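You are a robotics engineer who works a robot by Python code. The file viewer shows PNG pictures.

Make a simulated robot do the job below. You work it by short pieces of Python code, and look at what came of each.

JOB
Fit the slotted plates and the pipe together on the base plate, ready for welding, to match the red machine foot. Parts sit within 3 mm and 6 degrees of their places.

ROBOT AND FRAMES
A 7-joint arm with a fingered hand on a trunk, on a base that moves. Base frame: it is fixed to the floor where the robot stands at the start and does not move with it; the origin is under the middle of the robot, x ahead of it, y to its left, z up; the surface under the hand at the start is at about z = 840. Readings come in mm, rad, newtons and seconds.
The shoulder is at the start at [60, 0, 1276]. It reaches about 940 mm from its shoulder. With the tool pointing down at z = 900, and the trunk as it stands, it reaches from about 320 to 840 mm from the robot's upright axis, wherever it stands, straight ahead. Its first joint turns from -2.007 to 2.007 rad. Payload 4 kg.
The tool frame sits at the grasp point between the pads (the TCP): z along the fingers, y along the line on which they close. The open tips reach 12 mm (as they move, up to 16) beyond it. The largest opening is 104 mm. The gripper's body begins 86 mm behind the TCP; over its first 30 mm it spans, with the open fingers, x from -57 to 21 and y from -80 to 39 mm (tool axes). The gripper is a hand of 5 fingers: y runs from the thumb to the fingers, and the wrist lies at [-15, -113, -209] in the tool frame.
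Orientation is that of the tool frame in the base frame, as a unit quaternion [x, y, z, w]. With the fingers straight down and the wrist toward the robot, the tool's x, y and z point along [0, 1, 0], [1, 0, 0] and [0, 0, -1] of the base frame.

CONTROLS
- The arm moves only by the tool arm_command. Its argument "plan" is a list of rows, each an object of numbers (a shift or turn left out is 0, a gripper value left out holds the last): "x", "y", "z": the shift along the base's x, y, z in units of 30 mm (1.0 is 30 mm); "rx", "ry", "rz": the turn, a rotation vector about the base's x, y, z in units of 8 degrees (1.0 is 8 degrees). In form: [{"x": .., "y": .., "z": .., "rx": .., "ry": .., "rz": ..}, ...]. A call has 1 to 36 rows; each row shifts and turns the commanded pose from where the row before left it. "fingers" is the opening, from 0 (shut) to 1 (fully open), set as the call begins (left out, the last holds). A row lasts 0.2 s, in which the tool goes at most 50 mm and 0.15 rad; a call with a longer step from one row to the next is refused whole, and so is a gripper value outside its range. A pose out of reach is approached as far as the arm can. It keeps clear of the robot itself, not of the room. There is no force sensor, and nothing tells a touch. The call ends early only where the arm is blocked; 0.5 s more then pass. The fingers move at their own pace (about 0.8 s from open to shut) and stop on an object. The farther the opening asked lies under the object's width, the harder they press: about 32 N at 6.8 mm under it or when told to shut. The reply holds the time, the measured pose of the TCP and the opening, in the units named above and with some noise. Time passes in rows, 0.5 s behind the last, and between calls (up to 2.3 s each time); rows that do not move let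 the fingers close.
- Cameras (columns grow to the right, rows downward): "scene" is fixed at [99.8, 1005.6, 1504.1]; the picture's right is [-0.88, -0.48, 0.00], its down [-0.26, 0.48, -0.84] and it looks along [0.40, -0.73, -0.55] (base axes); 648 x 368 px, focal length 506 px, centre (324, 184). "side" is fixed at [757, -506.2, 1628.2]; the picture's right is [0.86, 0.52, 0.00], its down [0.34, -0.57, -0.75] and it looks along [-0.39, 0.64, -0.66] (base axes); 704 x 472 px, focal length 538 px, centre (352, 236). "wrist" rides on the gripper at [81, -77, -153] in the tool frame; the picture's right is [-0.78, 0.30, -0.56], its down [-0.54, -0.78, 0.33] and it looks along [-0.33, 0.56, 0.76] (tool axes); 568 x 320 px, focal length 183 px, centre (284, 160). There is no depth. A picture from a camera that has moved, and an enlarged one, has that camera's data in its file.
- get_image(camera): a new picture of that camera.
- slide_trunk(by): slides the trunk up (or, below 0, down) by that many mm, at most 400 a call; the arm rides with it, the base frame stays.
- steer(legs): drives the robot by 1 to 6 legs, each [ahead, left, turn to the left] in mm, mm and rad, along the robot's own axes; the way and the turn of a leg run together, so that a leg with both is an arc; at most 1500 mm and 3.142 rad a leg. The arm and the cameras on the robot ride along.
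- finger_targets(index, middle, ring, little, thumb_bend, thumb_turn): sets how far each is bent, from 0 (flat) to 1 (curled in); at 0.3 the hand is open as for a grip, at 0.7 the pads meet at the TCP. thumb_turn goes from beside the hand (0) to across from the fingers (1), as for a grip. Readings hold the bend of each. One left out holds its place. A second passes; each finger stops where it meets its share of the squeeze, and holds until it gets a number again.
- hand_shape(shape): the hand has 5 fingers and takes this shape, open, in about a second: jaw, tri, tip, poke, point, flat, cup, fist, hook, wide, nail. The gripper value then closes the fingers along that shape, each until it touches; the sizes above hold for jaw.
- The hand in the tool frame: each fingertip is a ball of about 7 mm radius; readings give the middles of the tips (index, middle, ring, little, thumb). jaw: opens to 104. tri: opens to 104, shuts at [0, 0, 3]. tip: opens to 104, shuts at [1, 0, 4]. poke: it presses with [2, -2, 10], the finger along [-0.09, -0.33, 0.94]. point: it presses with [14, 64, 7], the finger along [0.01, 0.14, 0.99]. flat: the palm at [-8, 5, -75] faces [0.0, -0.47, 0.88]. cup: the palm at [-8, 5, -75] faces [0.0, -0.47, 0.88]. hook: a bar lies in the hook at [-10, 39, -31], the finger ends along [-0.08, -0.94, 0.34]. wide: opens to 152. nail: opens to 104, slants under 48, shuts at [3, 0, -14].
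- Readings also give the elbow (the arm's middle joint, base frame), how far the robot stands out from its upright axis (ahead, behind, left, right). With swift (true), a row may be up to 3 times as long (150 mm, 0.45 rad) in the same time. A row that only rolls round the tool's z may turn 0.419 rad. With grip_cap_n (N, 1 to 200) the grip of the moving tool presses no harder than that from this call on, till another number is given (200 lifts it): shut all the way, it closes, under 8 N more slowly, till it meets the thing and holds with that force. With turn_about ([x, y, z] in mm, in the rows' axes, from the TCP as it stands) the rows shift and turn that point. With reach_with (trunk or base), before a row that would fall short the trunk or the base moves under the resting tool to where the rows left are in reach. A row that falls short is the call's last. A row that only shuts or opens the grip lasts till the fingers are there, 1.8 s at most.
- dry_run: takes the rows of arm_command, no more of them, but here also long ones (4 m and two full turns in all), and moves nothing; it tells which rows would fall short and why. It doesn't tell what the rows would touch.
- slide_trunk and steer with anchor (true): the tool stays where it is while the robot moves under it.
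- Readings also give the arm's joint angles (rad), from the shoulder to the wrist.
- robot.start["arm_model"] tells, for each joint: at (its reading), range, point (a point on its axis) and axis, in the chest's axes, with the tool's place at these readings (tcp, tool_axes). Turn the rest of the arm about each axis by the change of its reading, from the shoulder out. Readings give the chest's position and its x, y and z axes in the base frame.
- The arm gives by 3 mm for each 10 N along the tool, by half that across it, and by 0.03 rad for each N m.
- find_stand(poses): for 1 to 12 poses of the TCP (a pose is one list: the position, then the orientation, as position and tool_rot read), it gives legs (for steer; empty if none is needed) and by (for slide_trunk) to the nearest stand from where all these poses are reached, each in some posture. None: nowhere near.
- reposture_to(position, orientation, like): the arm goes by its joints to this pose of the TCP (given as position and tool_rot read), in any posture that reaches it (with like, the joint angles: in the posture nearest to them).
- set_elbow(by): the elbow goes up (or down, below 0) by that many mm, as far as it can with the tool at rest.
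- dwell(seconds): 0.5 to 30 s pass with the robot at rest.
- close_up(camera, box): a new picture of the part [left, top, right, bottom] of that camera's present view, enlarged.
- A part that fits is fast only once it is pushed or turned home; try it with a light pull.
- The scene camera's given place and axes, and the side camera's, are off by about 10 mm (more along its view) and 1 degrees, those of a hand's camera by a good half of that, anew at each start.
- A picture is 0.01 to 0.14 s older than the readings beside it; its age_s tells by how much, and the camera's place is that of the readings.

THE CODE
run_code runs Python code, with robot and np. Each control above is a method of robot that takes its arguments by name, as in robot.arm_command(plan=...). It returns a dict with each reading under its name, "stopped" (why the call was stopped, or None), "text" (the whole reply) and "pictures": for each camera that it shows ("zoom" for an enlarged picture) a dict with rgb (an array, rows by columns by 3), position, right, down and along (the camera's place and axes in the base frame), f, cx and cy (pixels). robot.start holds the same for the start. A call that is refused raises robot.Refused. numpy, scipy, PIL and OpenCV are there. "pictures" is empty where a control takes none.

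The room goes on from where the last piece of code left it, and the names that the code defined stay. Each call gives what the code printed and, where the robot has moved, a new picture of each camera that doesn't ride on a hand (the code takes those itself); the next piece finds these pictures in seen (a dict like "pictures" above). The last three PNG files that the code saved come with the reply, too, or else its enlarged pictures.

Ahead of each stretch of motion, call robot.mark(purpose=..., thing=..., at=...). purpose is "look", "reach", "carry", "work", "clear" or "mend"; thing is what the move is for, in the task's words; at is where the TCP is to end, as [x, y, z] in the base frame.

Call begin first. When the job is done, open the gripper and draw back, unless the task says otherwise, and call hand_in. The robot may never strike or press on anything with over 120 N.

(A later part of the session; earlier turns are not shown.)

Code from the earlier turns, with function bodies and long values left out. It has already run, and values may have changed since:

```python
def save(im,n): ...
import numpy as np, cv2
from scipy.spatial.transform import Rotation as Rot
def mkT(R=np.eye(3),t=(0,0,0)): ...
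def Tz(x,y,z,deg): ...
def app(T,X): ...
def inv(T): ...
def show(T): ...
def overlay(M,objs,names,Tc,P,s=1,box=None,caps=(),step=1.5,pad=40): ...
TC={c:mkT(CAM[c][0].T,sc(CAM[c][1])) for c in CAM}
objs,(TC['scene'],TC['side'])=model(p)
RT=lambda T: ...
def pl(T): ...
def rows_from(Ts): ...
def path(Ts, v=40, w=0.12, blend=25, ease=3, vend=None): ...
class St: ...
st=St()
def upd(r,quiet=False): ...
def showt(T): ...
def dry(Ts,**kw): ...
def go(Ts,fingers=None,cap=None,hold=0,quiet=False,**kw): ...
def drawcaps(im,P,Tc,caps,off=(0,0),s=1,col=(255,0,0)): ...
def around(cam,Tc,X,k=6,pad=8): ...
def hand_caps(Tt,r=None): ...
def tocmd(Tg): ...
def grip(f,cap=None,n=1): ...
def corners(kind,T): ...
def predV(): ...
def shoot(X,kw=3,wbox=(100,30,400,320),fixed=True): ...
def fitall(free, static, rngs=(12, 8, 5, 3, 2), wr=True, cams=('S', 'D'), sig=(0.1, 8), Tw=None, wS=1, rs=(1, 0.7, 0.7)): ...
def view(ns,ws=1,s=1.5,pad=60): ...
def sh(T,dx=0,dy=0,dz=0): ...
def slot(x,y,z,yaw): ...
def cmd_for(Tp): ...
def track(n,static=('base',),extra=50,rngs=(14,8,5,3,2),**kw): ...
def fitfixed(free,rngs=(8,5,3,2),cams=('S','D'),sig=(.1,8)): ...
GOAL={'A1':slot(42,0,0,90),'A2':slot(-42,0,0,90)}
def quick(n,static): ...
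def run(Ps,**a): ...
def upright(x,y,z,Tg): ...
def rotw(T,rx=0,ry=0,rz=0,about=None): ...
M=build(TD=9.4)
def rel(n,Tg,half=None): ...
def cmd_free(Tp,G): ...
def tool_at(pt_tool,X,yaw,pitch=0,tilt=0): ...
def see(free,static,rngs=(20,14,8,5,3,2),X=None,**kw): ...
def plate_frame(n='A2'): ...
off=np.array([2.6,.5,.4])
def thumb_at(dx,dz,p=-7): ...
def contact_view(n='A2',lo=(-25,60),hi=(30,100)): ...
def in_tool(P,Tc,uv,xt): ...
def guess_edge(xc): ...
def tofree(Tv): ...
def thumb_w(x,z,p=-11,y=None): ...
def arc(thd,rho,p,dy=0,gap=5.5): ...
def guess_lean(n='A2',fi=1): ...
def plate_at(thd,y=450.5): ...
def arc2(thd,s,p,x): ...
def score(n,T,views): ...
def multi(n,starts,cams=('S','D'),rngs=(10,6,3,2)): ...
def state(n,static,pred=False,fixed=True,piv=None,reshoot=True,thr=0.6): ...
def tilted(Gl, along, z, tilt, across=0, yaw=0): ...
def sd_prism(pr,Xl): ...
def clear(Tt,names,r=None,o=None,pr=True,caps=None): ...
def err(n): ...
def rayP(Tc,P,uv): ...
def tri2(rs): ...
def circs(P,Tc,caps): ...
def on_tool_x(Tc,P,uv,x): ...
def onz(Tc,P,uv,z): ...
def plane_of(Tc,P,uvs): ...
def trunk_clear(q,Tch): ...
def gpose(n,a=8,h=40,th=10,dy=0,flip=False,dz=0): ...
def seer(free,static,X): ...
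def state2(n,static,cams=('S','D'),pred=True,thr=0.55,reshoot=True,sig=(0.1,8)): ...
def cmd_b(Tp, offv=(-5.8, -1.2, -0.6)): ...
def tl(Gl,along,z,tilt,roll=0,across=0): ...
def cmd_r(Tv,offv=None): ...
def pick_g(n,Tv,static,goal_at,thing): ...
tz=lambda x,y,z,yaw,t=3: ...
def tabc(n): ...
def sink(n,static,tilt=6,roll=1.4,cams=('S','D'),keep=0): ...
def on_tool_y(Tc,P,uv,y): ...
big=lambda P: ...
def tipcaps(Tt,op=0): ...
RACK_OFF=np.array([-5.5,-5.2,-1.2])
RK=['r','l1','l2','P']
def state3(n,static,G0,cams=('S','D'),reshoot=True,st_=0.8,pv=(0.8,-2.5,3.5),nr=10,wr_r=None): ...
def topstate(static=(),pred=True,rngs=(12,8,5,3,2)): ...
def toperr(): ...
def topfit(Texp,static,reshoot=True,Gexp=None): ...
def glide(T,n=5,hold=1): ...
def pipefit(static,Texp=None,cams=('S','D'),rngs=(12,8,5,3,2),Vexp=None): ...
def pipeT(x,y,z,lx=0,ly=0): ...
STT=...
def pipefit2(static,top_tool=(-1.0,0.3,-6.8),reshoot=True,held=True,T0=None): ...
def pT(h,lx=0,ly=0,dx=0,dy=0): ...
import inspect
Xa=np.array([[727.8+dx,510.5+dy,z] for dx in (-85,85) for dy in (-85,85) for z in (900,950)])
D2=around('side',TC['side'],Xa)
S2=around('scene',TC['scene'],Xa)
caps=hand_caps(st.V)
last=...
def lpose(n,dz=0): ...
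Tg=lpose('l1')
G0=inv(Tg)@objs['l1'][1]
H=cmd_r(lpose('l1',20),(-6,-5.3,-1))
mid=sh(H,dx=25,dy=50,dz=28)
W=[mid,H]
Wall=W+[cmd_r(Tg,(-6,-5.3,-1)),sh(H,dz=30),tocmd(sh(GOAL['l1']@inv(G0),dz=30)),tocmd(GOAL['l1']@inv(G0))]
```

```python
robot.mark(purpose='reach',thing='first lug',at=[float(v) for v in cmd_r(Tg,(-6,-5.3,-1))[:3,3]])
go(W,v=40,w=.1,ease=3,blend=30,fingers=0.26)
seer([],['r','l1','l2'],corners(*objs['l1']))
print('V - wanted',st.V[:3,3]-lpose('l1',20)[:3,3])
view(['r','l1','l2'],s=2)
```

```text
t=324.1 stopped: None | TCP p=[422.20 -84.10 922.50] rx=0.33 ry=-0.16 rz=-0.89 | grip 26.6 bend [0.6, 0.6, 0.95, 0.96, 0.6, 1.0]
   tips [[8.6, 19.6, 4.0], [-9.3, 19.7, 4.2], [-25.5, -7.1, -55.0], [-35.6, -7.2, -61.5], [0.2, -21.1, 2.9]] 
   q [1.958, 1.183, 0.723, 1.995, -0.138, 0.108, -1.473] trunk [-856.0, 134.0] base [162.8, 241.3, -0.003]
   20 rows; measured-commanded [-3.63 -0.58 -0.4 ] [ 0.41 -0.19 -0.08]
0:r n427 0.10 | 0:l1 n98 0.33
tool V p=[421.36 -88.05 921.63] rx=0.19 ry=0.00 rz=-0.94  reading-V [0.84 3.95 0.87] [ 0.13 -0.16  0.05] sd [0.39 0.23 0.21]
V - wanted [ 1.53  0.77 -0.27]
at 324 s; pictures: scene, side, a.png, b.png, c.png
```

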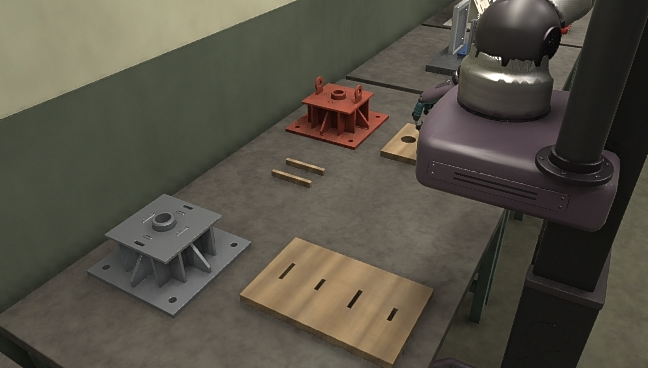

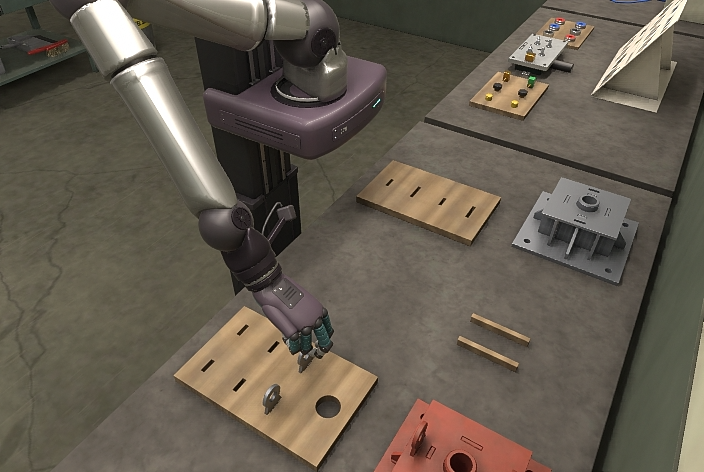

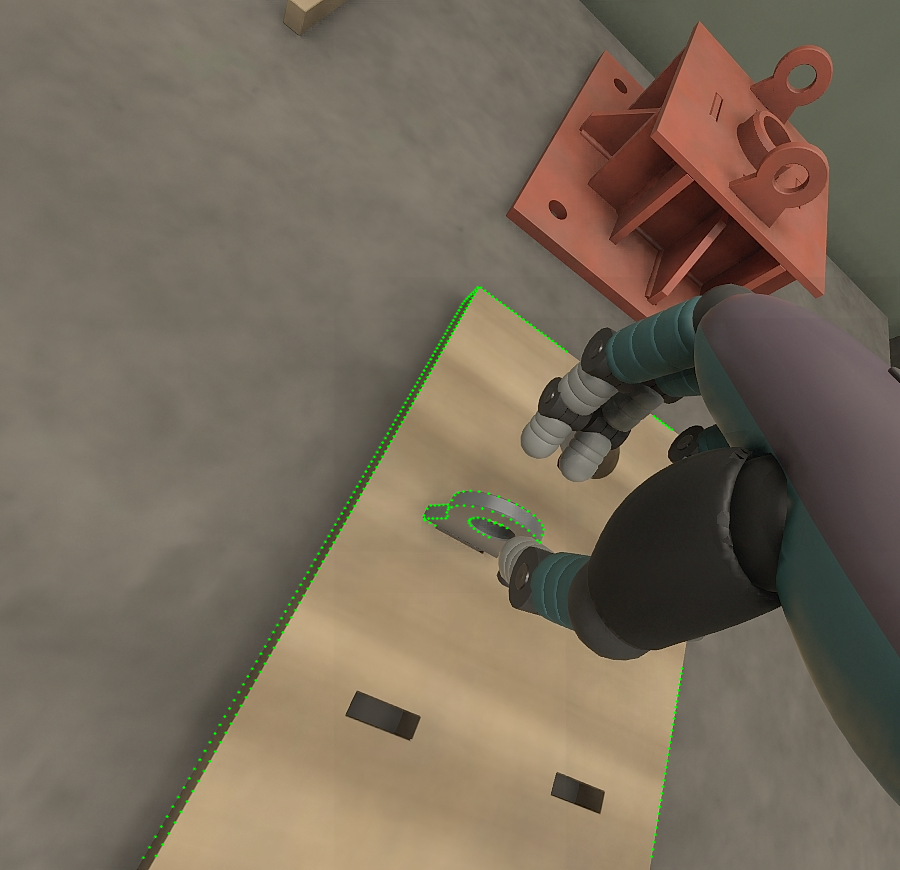

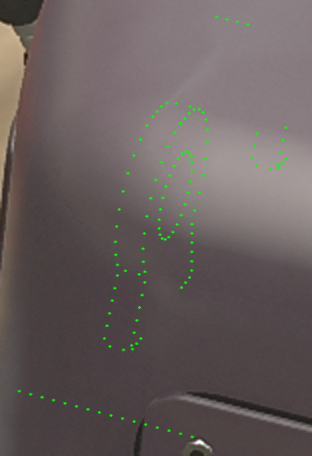

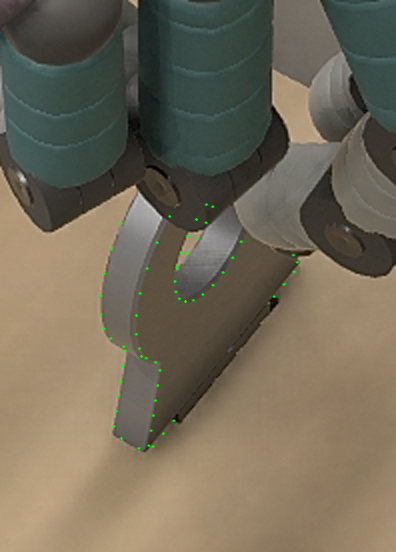

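```python
Xa=np.array([[727.8+dx,510.5+dy,z] for dx in (-85,85) for dy in (-85,85) for z in (880,950)])
freeD=around('side',TC['side'],Xa); freeS=around('scene',TC['scene'],Xa)   # unobstructed views for later
go([tocmd(Tg)],v=12,ease=2,fingers=0.17)
seer([],['r','l1','l2'],corners(*objs['l1']))
d=st.V[:3,3]-Tg[:3,3]; print('V - wanted',d)
if abs(d[1])<1.5 and abs(d[2])<1.2 and abs(d[0])<2.5:
    grip(0.01,cap=6)
    st.G=inv(st.V)@objs['l1'][1]
    state2('l1',['r','l2','rbase'],cams=('D',),pred=False)
view(['r','l1','l2'],s=2)
```

```text
t=325.4 stopped: None | TCP p=[421.60 -86.00 903.70] rx=-0.24 ry=0.24 rz=-0.41 | grip 16.4 bend [0.62, 0.62, 0.96, 0.97, 0.63, 1.0]
   tips [[8.5, 17.0, 4.2], [-9.7, 18.7, 4.8], [-24.3, -7.8, -57.3], [-36.0, -7.2, -63.2], [-0.4, -20.1, 3.9]] 
   q [1.95, 1.237, 0.7, 1.969, -0.164, 0.084, -1.494] trunk [-856.0, 134.0] base [162.8, 241.3, -0.003]
   4 rows; measured-commanded [-2.7  -1.71  0.54] [0.04 0.22 0.21]
0:r n234 0.72 | 0:l1 n93 0.92
tool V p=[420.26 -87.98 907.20] rx=1.14 ry=1.99 rz=-1.45  reading-V [ 1.34  1.98 -3.5 ] [-1.41 -1.73  1.08] sd [0.5  0.31 0.28]
V - wanted [0.43 0.85 5.31]
at 326 s; pictures: scene, side, a.png, b.png, c.png
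```

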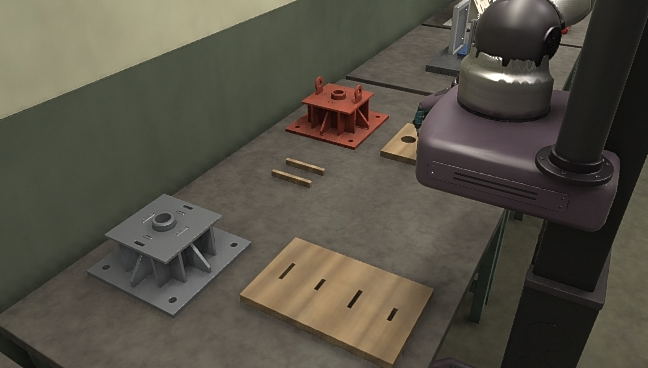

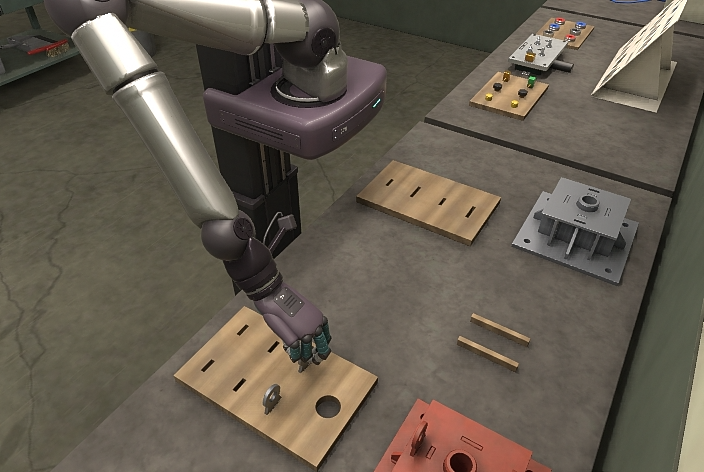

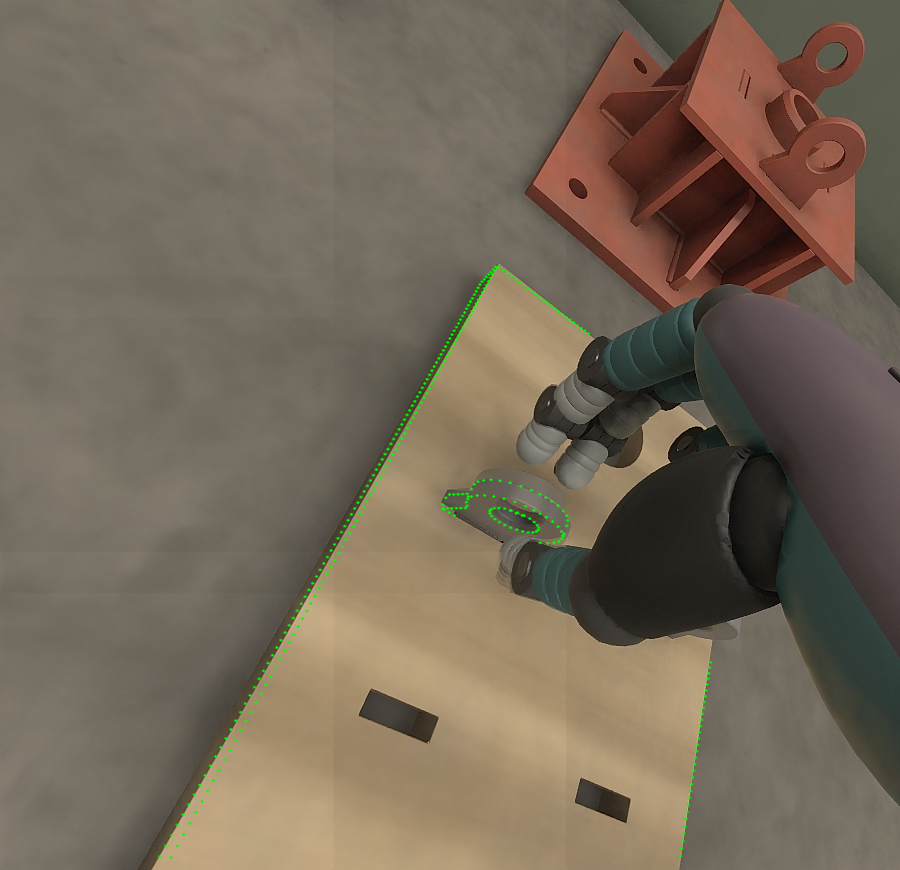

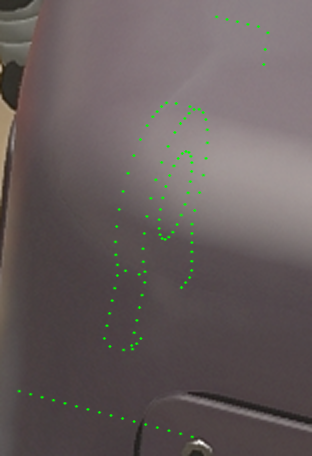

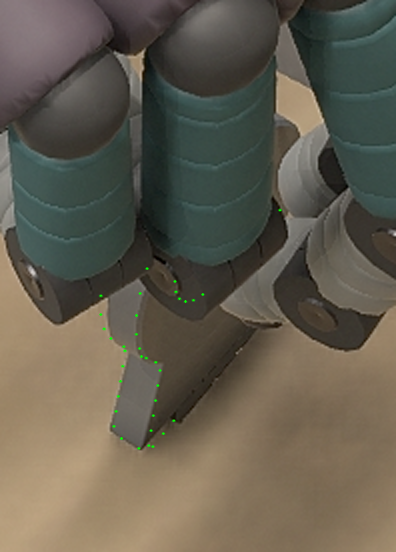

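```python
off=np.array([1.0,3.6,0.9])
shoot(corners(*objs['l1']))
fitall([],['r','l1','l2','rbase'],rngs=(16,10,6,3,2),cams=())
fitall([],['r','l1','l2'],rngs=(10,6,3,2),cams=())
d=st.V[:3,3]-Tg[:3,3]; print('V - wanted',d)
view(['r','l1','l2','rbase'],s=2)
```

```text
0:r n422 0.20 | 0:l1 n91 1.01 | 0:rbase n1397 0.63
tool V p=[418.20 -89.05 901.90] rx=-0.48 ry=-0.04 rz=-0.35  reading-V [3.4  3.05 1.8 ] [ 0.24  0.28 -0.05] sd [0.2  0.12 0.17]
0:r n426 0.22 | 0:l1 n58 0.57
tool V p=[418.83 -89.13 902.88] rx=-0.20 ry=0.01 rz=-0.43  reading-V [2.77 3.13 0.82] [-0.04  0.24  0.03] sd [0.51 0.28 0.23]
V - wanted [-1.   -0.31  0.98]
at 326 s; pictures: a.png, b.png, c.png
```

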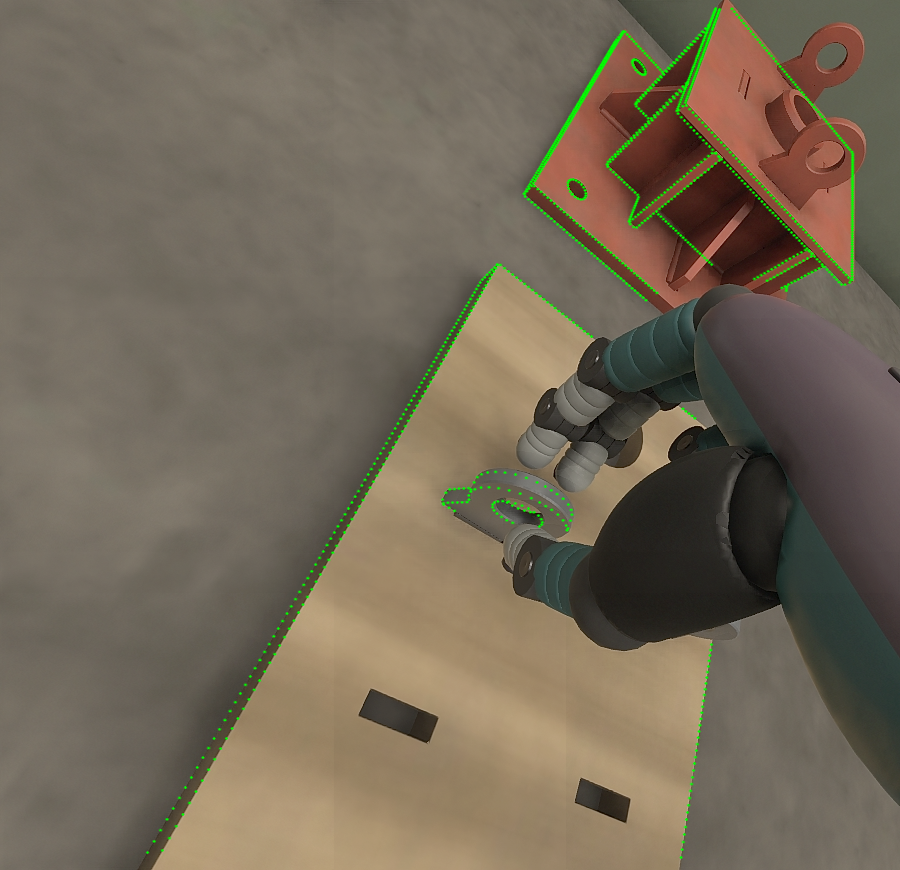

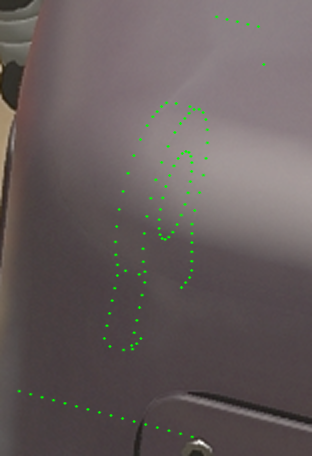

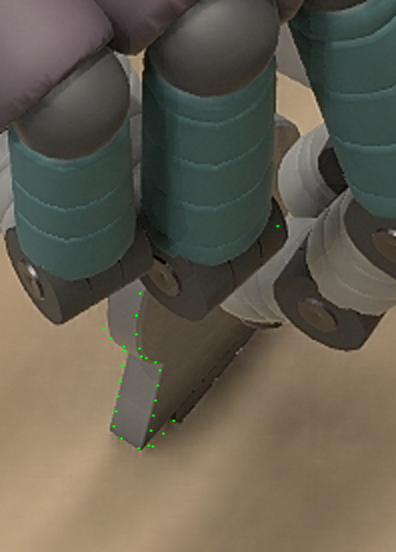

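```python
grip(0.01,cap=6)
off=np.array([2.0,3.4,1.0])
shoot(corners(*objs['l1']))
fitall([],['r','l2','rbase'],rngs=(16,10,6,3,2),cams=())
st.G=inv(st.V)@objs['l1'][1]; G0=st.G.copy()
state3('l1',['r','l2','rbase'],G0,cams=('D',),reshoot=False,pv=(0.2,-1,3.5),nr=5)
view(['r','l1','l2'],s=2)
```

```text
t=327.7 stopped: None | TCP p=[421.80 -85.80 904.00] rx=-0.24 ry=0.24 rz=-0.41 | grip 2.5 bend [0.7, 0.7, 0.99, 1.0, 0.67, 1.0]
   tips [[9.3, 4.8, 4.5], [-8.2, 6.5, 3.0], [-25.5, -7.1, -60.9], [-36.5, -8.6, -67.3], [-0.3, -10.4, 2.8]] 
   q [1.948, 1.236, 0.7, 1.97, -0.162, 0.084, -1.494] trunk [-856.0, 134.0] base [162.8, 241.3, -0.003]
0:r n422 0.15 | 0:l2 n4 0.31 | 0:rbase n1431 0.33
tool V p=[420.20 -88.95 902.28] rx=-0.34 ry=0.18 rz=-0.46  reading-V [1.6  3.15 1.72] [0.1  0.06 0.05] sd [0.21 0.15 0.16]
scores [0.71 0.71 0.71 0.71 0.7 ] sd [0.14 0.09 0.14]
tool V p=[420.12 -88.96 902.34] rx=-0.32 ry=0.18 rz=-0.45 | l1 p=[418.71 -88.52 858.02] rx=-1.47 ry=0.04 rz=93.04
in hand p=[0.68 -1.28 44.31] rx=178.33 ry=0.26 rz=-3.49  change [-1.49 -0.04 -3.76] [ 0.09 -1.09 -0.06]  pinch at [-0.31 -1.44 40.79]
at 328 s; pictures: scene, side, a.png, b.png, c.png
```

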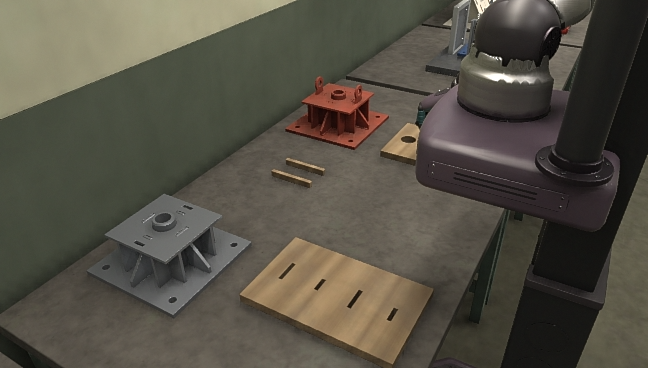

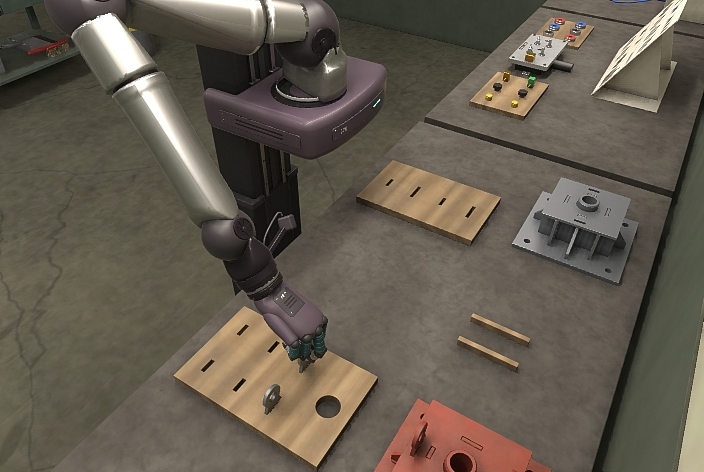

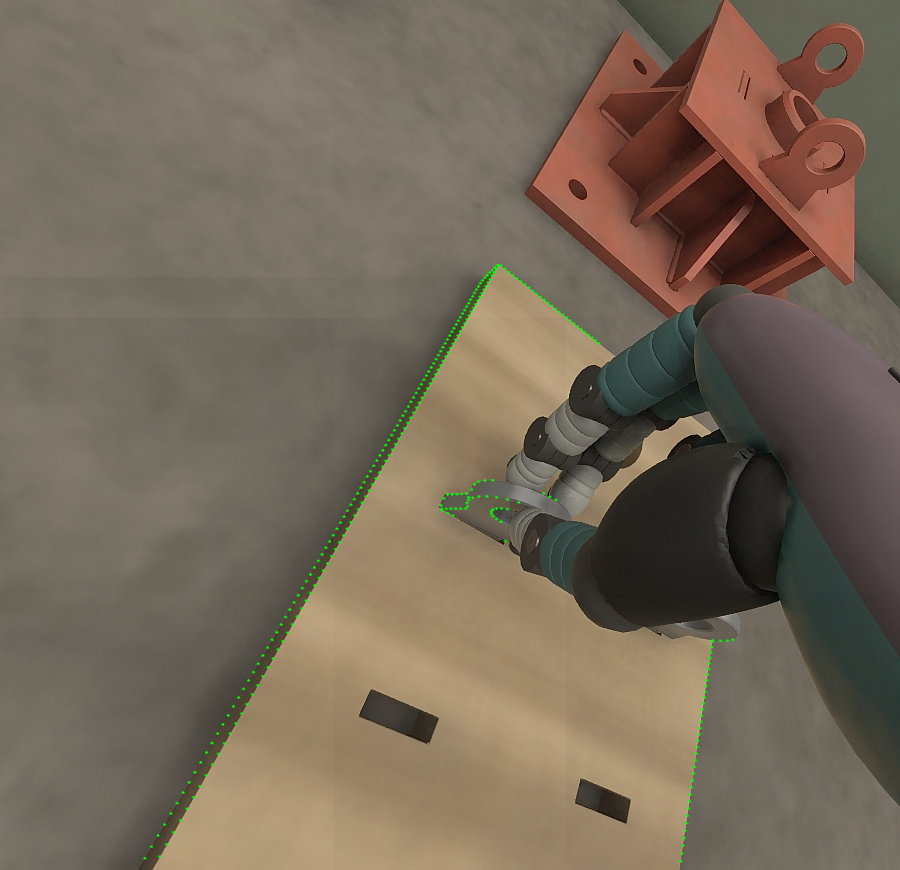

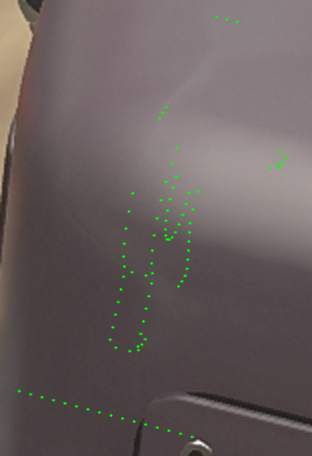

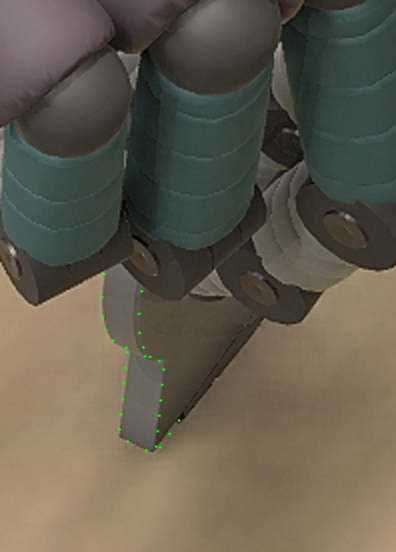

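```python
robot.mark(purpose='carry',thing='first lug',at=[735.0,574.0,971.0])
go([sh(st.cmd,dz=16)],v=5,ease=2)
G0=st.G.copy()
state3('l1',['r','l2','rbase'],G0,cams=('D',),pv=(0.2,-2,3.5),nr=8)
view(['r','l1','l2'],s=3)
```

```text
t=329.1 stopped: None | TCP p=[421.00 -86.80 918.70] rx=-0.24 ry=0.24 rz=-0.41 | grip 2.5 bend [0.7, 0.7, 1.0, 1.0, 0.67, 1.0]
   tips [[9.3, 4.8, 4.5], [-8.2, 6.5, 3.0], [-24.5, -4.4, -65.3], [-37.0, -6.5, -70.9], [-0.3, -10.4, 2.8]] 
   q [1.958, 1.194, 0.717, 1.99, -0.154, 0.103, -1.478] trunk [-856.0, 134.0] base [162.8, 241.3, -0.003]
   5 rows; measured-commanded [-3.3  -2.51 -0.46] [0.04 0.22 0.21]
scores [0.76 0.76 0.76 0.76 0.76 0.76 0.76 0.76] sd [0.12 0.08 0.12]
tool V p=[419.46 -89.71 917.16] rx=-0.27 ry=0.20 rz=-0.42 | l1 p=[416.26 -88.84 872.35] rx=0.73 ry=-0.72 rz=95.31
in hand p=[1.06 -3.06 44.82] rx=-179.50 ry=0.97 rz=-5.74  change [ 2.22  0.53 -2.27] [ 0.   -0.17  0.52]  pinch at [-0.26 -0.6  41.34]
at 329 s; pictures: scene, side, a.png, b.png, c.png
```

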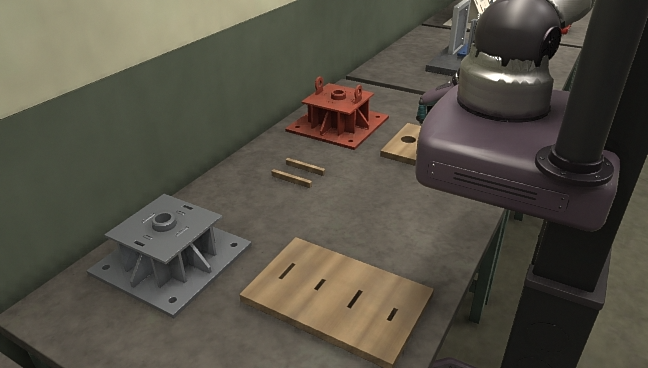

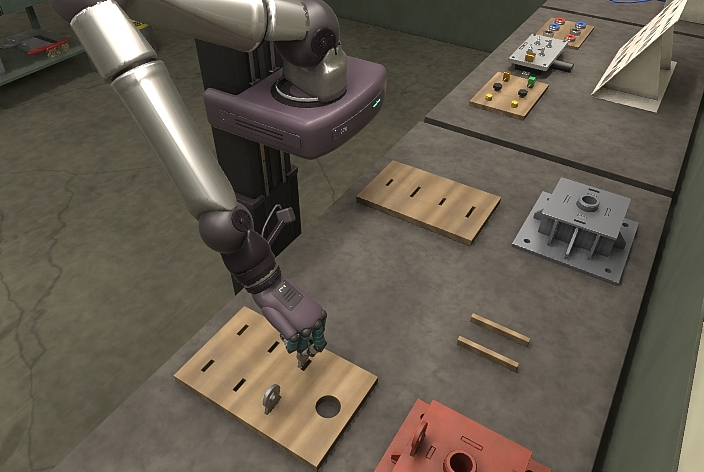

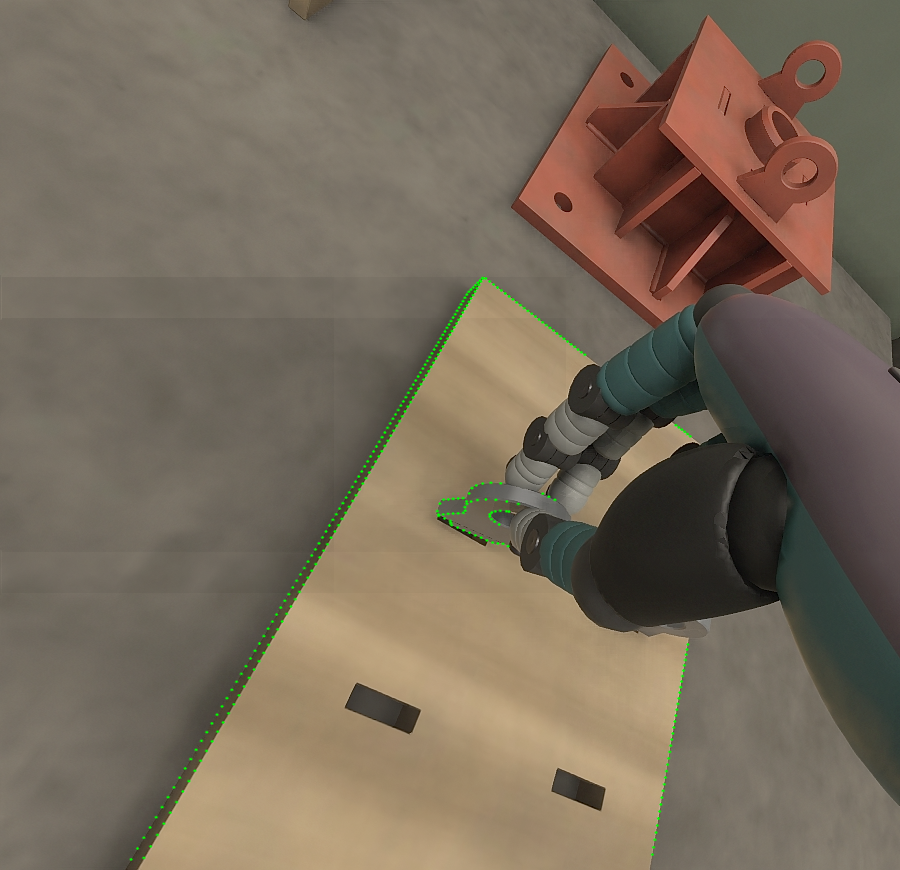

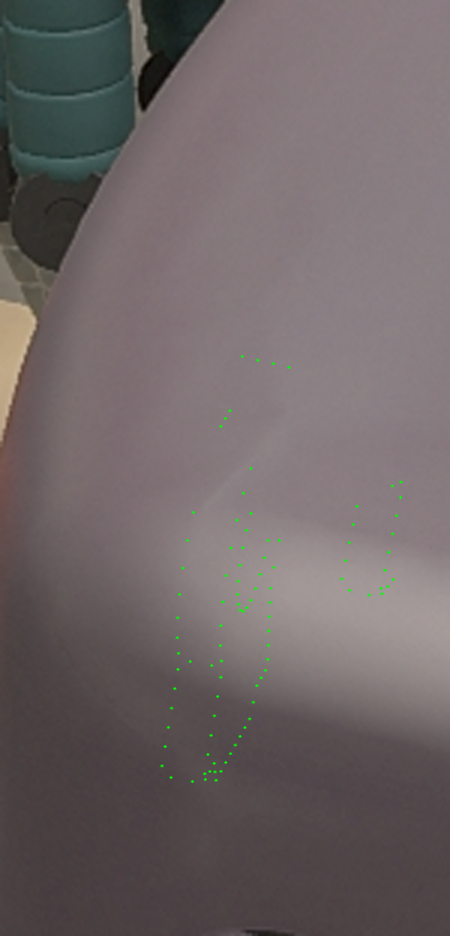

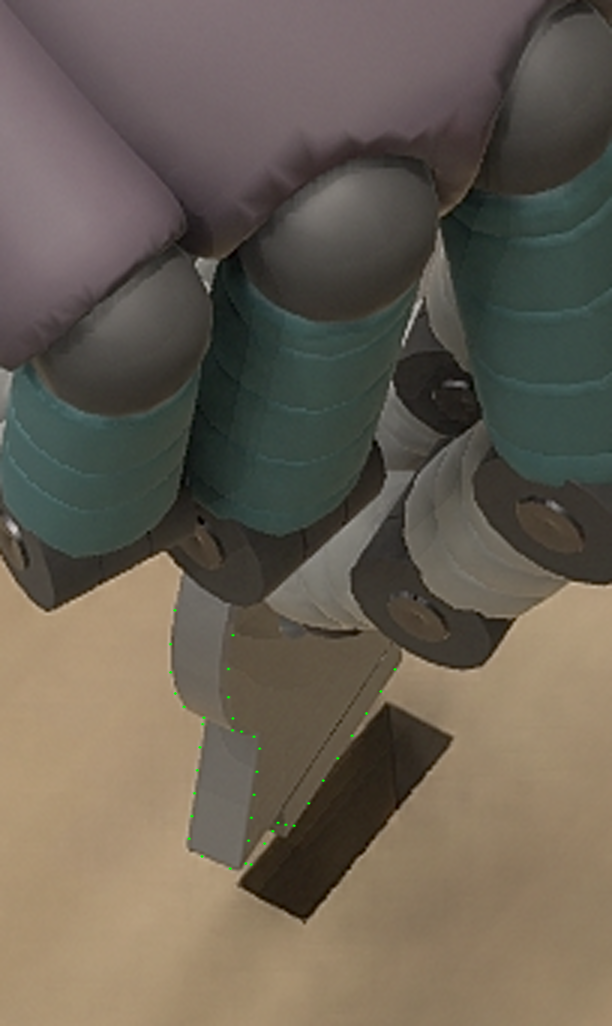

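```python
def tll(Gl,along,z,tilt,across=0,roll=0):
    R=Rot.from_euler('xy',[roll,-tilt],degrees=True).as_matrix(); T=mkT(R,(0,0,0)); tip=app(T,[0,0,-5.5])
    T[:3,3]=[along-tip[0],across-tip[1],z]; return Gl@T
OB=(-6.8,-0.8,-1.2)
Hh=cmd_b(tll(GOAL['l1'],-1,18,-5),OB); Hg=cmd_b(GOAL['l1'],OB)
W=[sh(st.cmd,dx=8,dy=18,dz=35),sh(Hh,dx=-30,dy=-35,dz=40),Hh]
out=dry(W,v=32,w=.1,ease=4,blend=25)
Ps=path([st.cmd]+W,v=32,w=.1,ease=4,blend=25)
for P_ in Ps:
    Tv=P_.copy(); Tv[:3,3]+=OB; L=Tv@st.G
    pts=app(L,np.array([[x,0,z] for x,z in ((-18.5,0),(18.5,0),(-11,-5.5),(11,-5.5),(0,-5.5))]))
    if Tv[1,3]>330:
        c=clear(Tv,['top','P','base'],pr=False,caps=[(p_,3) for p_ in pts]); c2=clear(Tv,['top','P'],pr=False)
        print(showt(Tv),{k:round(v) for k,v in c.items()},{k:round(v) for k,v in c2.items()})
```

```text
28 rows: every row is in reach
fingertips at the last pose, as now bent (base frame): [[720.0, 580.0, 984.0], [738.0, 580.0, 986.0], [745.0, 565.0, 1056.0], [756.0, 563.0, 1063.0], [727.0, 563.0, 986.0]]
p=[602.21 330.53 1002.68] rx=-3.84 ry=-1.85 rz=54.66 {'top': 118, 'P': 197, 'base': 122} {'top': 121, 'P': 179}
p=[614.74 358.72 1006.21] rx=-4.14 ry=-1.84 rz=58.58 {'top': 90, 'P': 166, 'base': 111} {'top': 101, 'P': 155}
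p=[627.27 386.91 1009.73] rx=-4.44 ry=-1.81 rz=62.50 {'top': 63, 'P': 135, 'base': 107} {'top': 85, 'P': 131}
p=[639.79 415.10 1013.25] rx=-4.73 ry=-1.76 rz=66.42 {'top': 42, 'P': 105, 'base': 109} {'top': 77, 'P': 110}
p=[652.32 443.28 1016.78] rx=-5.02 ry=-1.69 rz=70.34 {'top': 37, 'P': 76, 'base': 113} {'top': 77, 'P': 94}
p=[664.85 471.47 1020.30] rx=-5.30 ry=-1.60 rz=74.27 {'top': 40, 'P': 52, 'base': 116} {'top': 81, 'P': 80}
p=[677.37 499.66 1023.83] rx=-5.57 ry=-1.49 rz=78.19 {'top': 44, 'P': 36, 'base': 120} {'top': 84, 'P': 75}
p=[689.92 527.77 1027.19] rx=-5.84 ry=-1.37 rz=82.08 {'top': 47, 'P': 35, 'base': 123} {'top': 87, 'P': 76}
p=[703.60 549.70 1017.83] rx=-5.95 ry=-1.30 rz=83.80 {'top': 38, 'P': 30, 'base': 114} {'top': 78, 'P': 66}
p=[714.66 562.62 1003.13] rx=-5.96 ry=-1.30 rz=83.81 {'top': 23, 'P': 29, 'base': 99} {'top': 63, 'P': 54}
p=[721.90 571.08 993.46] rx=-5.96 ry=-1.30 rz=83.81 {'top': 13, 'P': 35, 'base': 89} {'top': 54, 'P': 49}
p=[725.34 575.09 988.88] rx=-5.96 ry=-1.30 rz=83.81 {'top': 9, 'P': 38, 'base': 85} {'top': 49, 'P': 47}
at 329 s; pictures: scene, side
```

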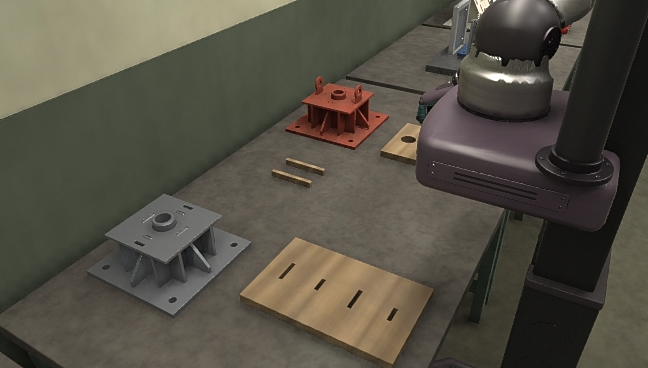

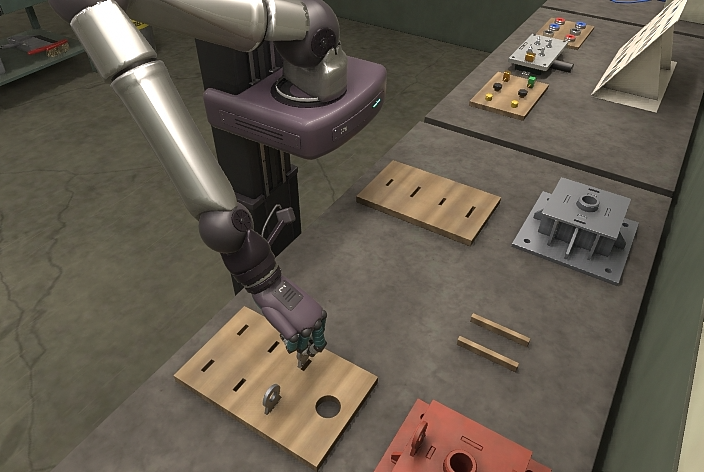

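```python
go(W,v=32,w=.1,ease=4,blend=25)
off=np.array([2.6,0.0,0.5])
SL=list(dict.fromkeys(list(STT)+['P'])); print(SL)
G0=st.G.copy()
state3('l1',SL,G0,pv=(0.2,-2,3.5),nr=6)
view(['top','P','l1'],s=3)
```

```text
t=336.0 stopped: None | TCP p=[728.80 574.10 989.50] rx=-6.02 ry=-1.25 rz=83.64 | grip 2.1 bend [0.7, 0.7, 1.0, 1.0, 0.67, 1.0]
   tips [[8.8, 5.5, 4.1], [-8.2, 6.5, 3.0], [-25.4, -3.4, -65.0], [-37.0, -6.5, -70.9], [-0.3, -10.4, 2.8]] 
   q [-0.031, 1.129, 0.613, 1.396, 0.126, 0.356, -1.379] trunk [-856.0, 134.0] base [162.8, 241.3, -0.003]
   28 rows; measured-commanded [-3.34 -1.79 -0.58] [-0.06 -0.05 -0.17]
['base', 'top', 'A1', 'A2', 'B1', 'B2', 'g1', 'g2', 'g3', 'g4', 'P']
scores [0.67 0.67 0.67 0.67 0.67 0.64] sd [0.07 0.07 0.06]
tool V p=[726.04 573.58 988.40] rx=-5.98 ry=-1.40 rz=83.54 | l1 p=[729.88 570.17 943.55] rx=1.20 ry=5.72 rz=177.40
in hand p=[0.48 -4.05 44.96] rx=-177.82 ry=0.34 rz=-3.98  change [ 1.62 -0.77  1.73] [-0.07  0.15  0.18]  pinch at [-0.18 -0.45 41.51]
l1 vs place: dpos [ 1.73 -2.35 17.4 ] drot [-1.29 -5.65 -2.29] | tab corners (along, across, height) [-2.21  2.92 13.01] [-2.34  2.07 10.84]
at 336 s; pictures: scene, side, a.png, b.png, c.png
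```

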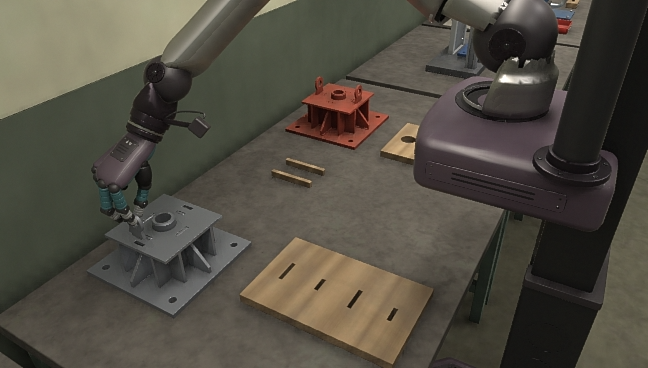

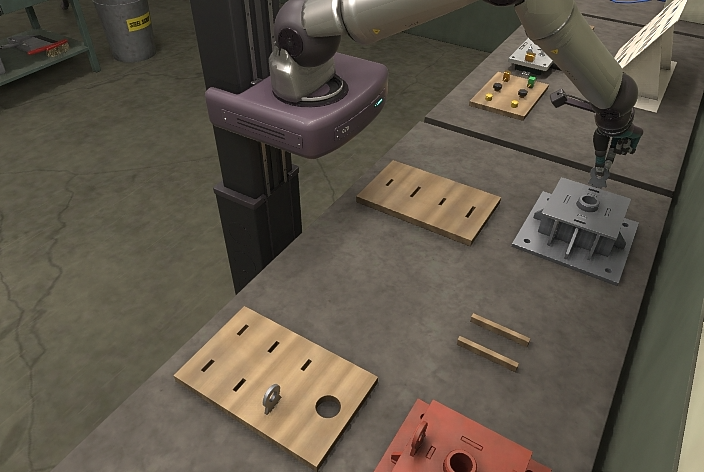

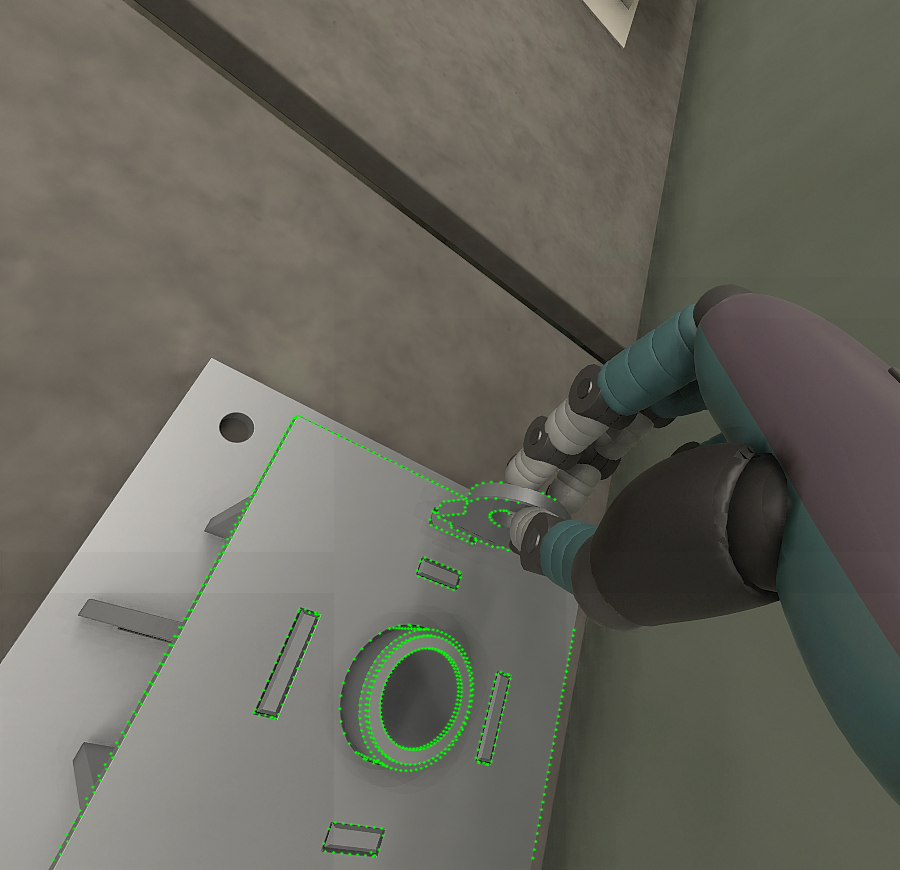

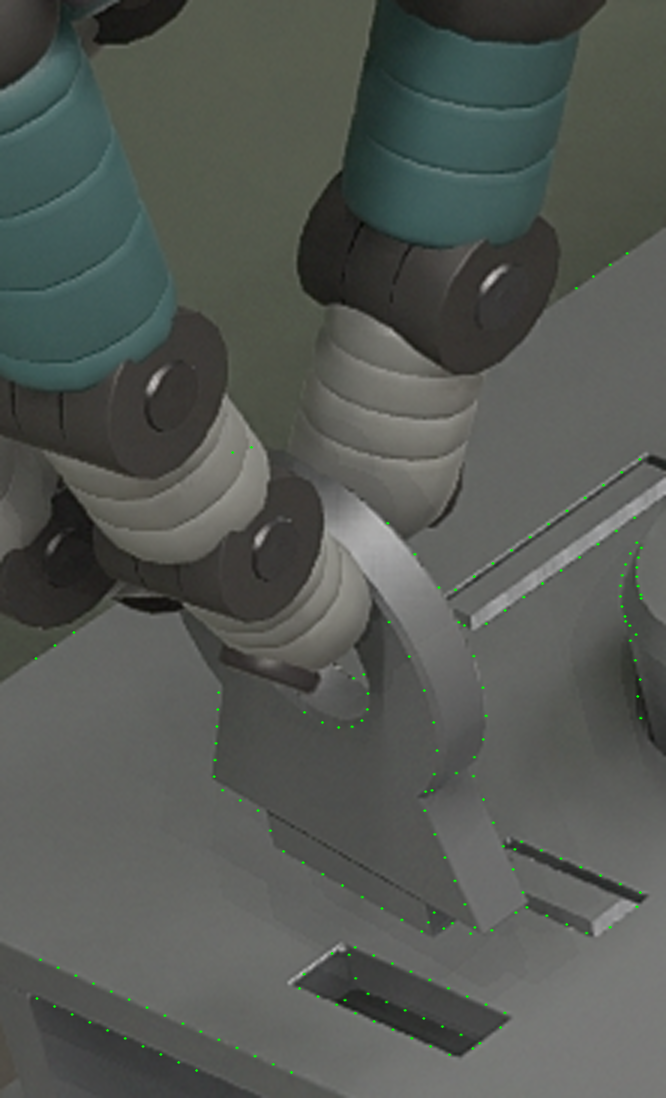

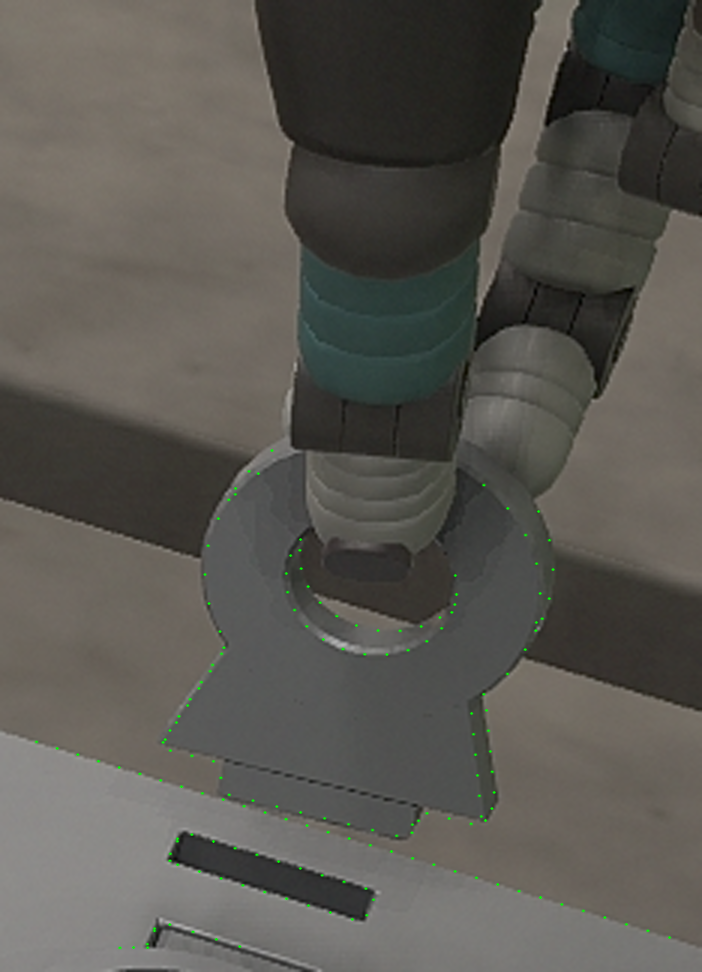

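```python
def lst(n,nr=4):
    state3(n,SL,st.G.copy(),pv=(0.2,-2,3.5),nr=nr,st_=1.0); return tabc(n)
go([cmd_for(tll(GOAL['l1'],-1,8.2,-5))],v=4,w=.03,ease=2)
lst('l1'); view(['top','P','l1'],s=3)
```

```text
t=337.4 stopped: None | TCP p=[727.50 574.90 980.50] rx=-4.97 ry=-2.35 rz=86.20 | grip 3.5 bend [0.69, 0.7, 1.0, 1.0, 0.67, 1.0]
   tips [[8.8, 5.5, 4.1], [-8.2, 6.5, 3.0], [-25.4, -3.4, -65.0], [-37.0, -6.5, -70.9], [0.4, -10.7, 2.3]] 
   q [-0.005, 1.176, 0.651, 1.363, 0.112, 0.4, -1.431] trunk [-856.0, 134.0] base [162.8, 241.3, -0.003]
   4 rows; measured-commanded [-3.82 -2.25 -0.48] [-0.1   0.25  0.08]
scores [0.69 0.69 0.69 0.43] sd [0.06 0.07 0.06]
tool V p=[724.65 575.58 980.31] rx=-4.96 ry=-2.49 rz=86.22 | l1 p=[728.78 571.35 935.74] rx=2.72 ry=5.79 rz=177.87
in hand p=[-0.54 -5.89 44.57] rx=-174.94 ry=-0.76 rz=-1.90  change [ 2.82 -1.25  2.1 ] [-0.24  0.2  -0.24]  pinch at [ 0.07 -0.27 41.26]
l1 vs place: dpos [ 0.61 -1.18  9.59] drot [-2.79 -5.71 -1.9 ] | tab corners (along, across, height) [-1.09  1.8   5.23] [-1.21  1.13  3.03]
at 337 s; pictures: scene, side, a.png, b.png, c.png
```

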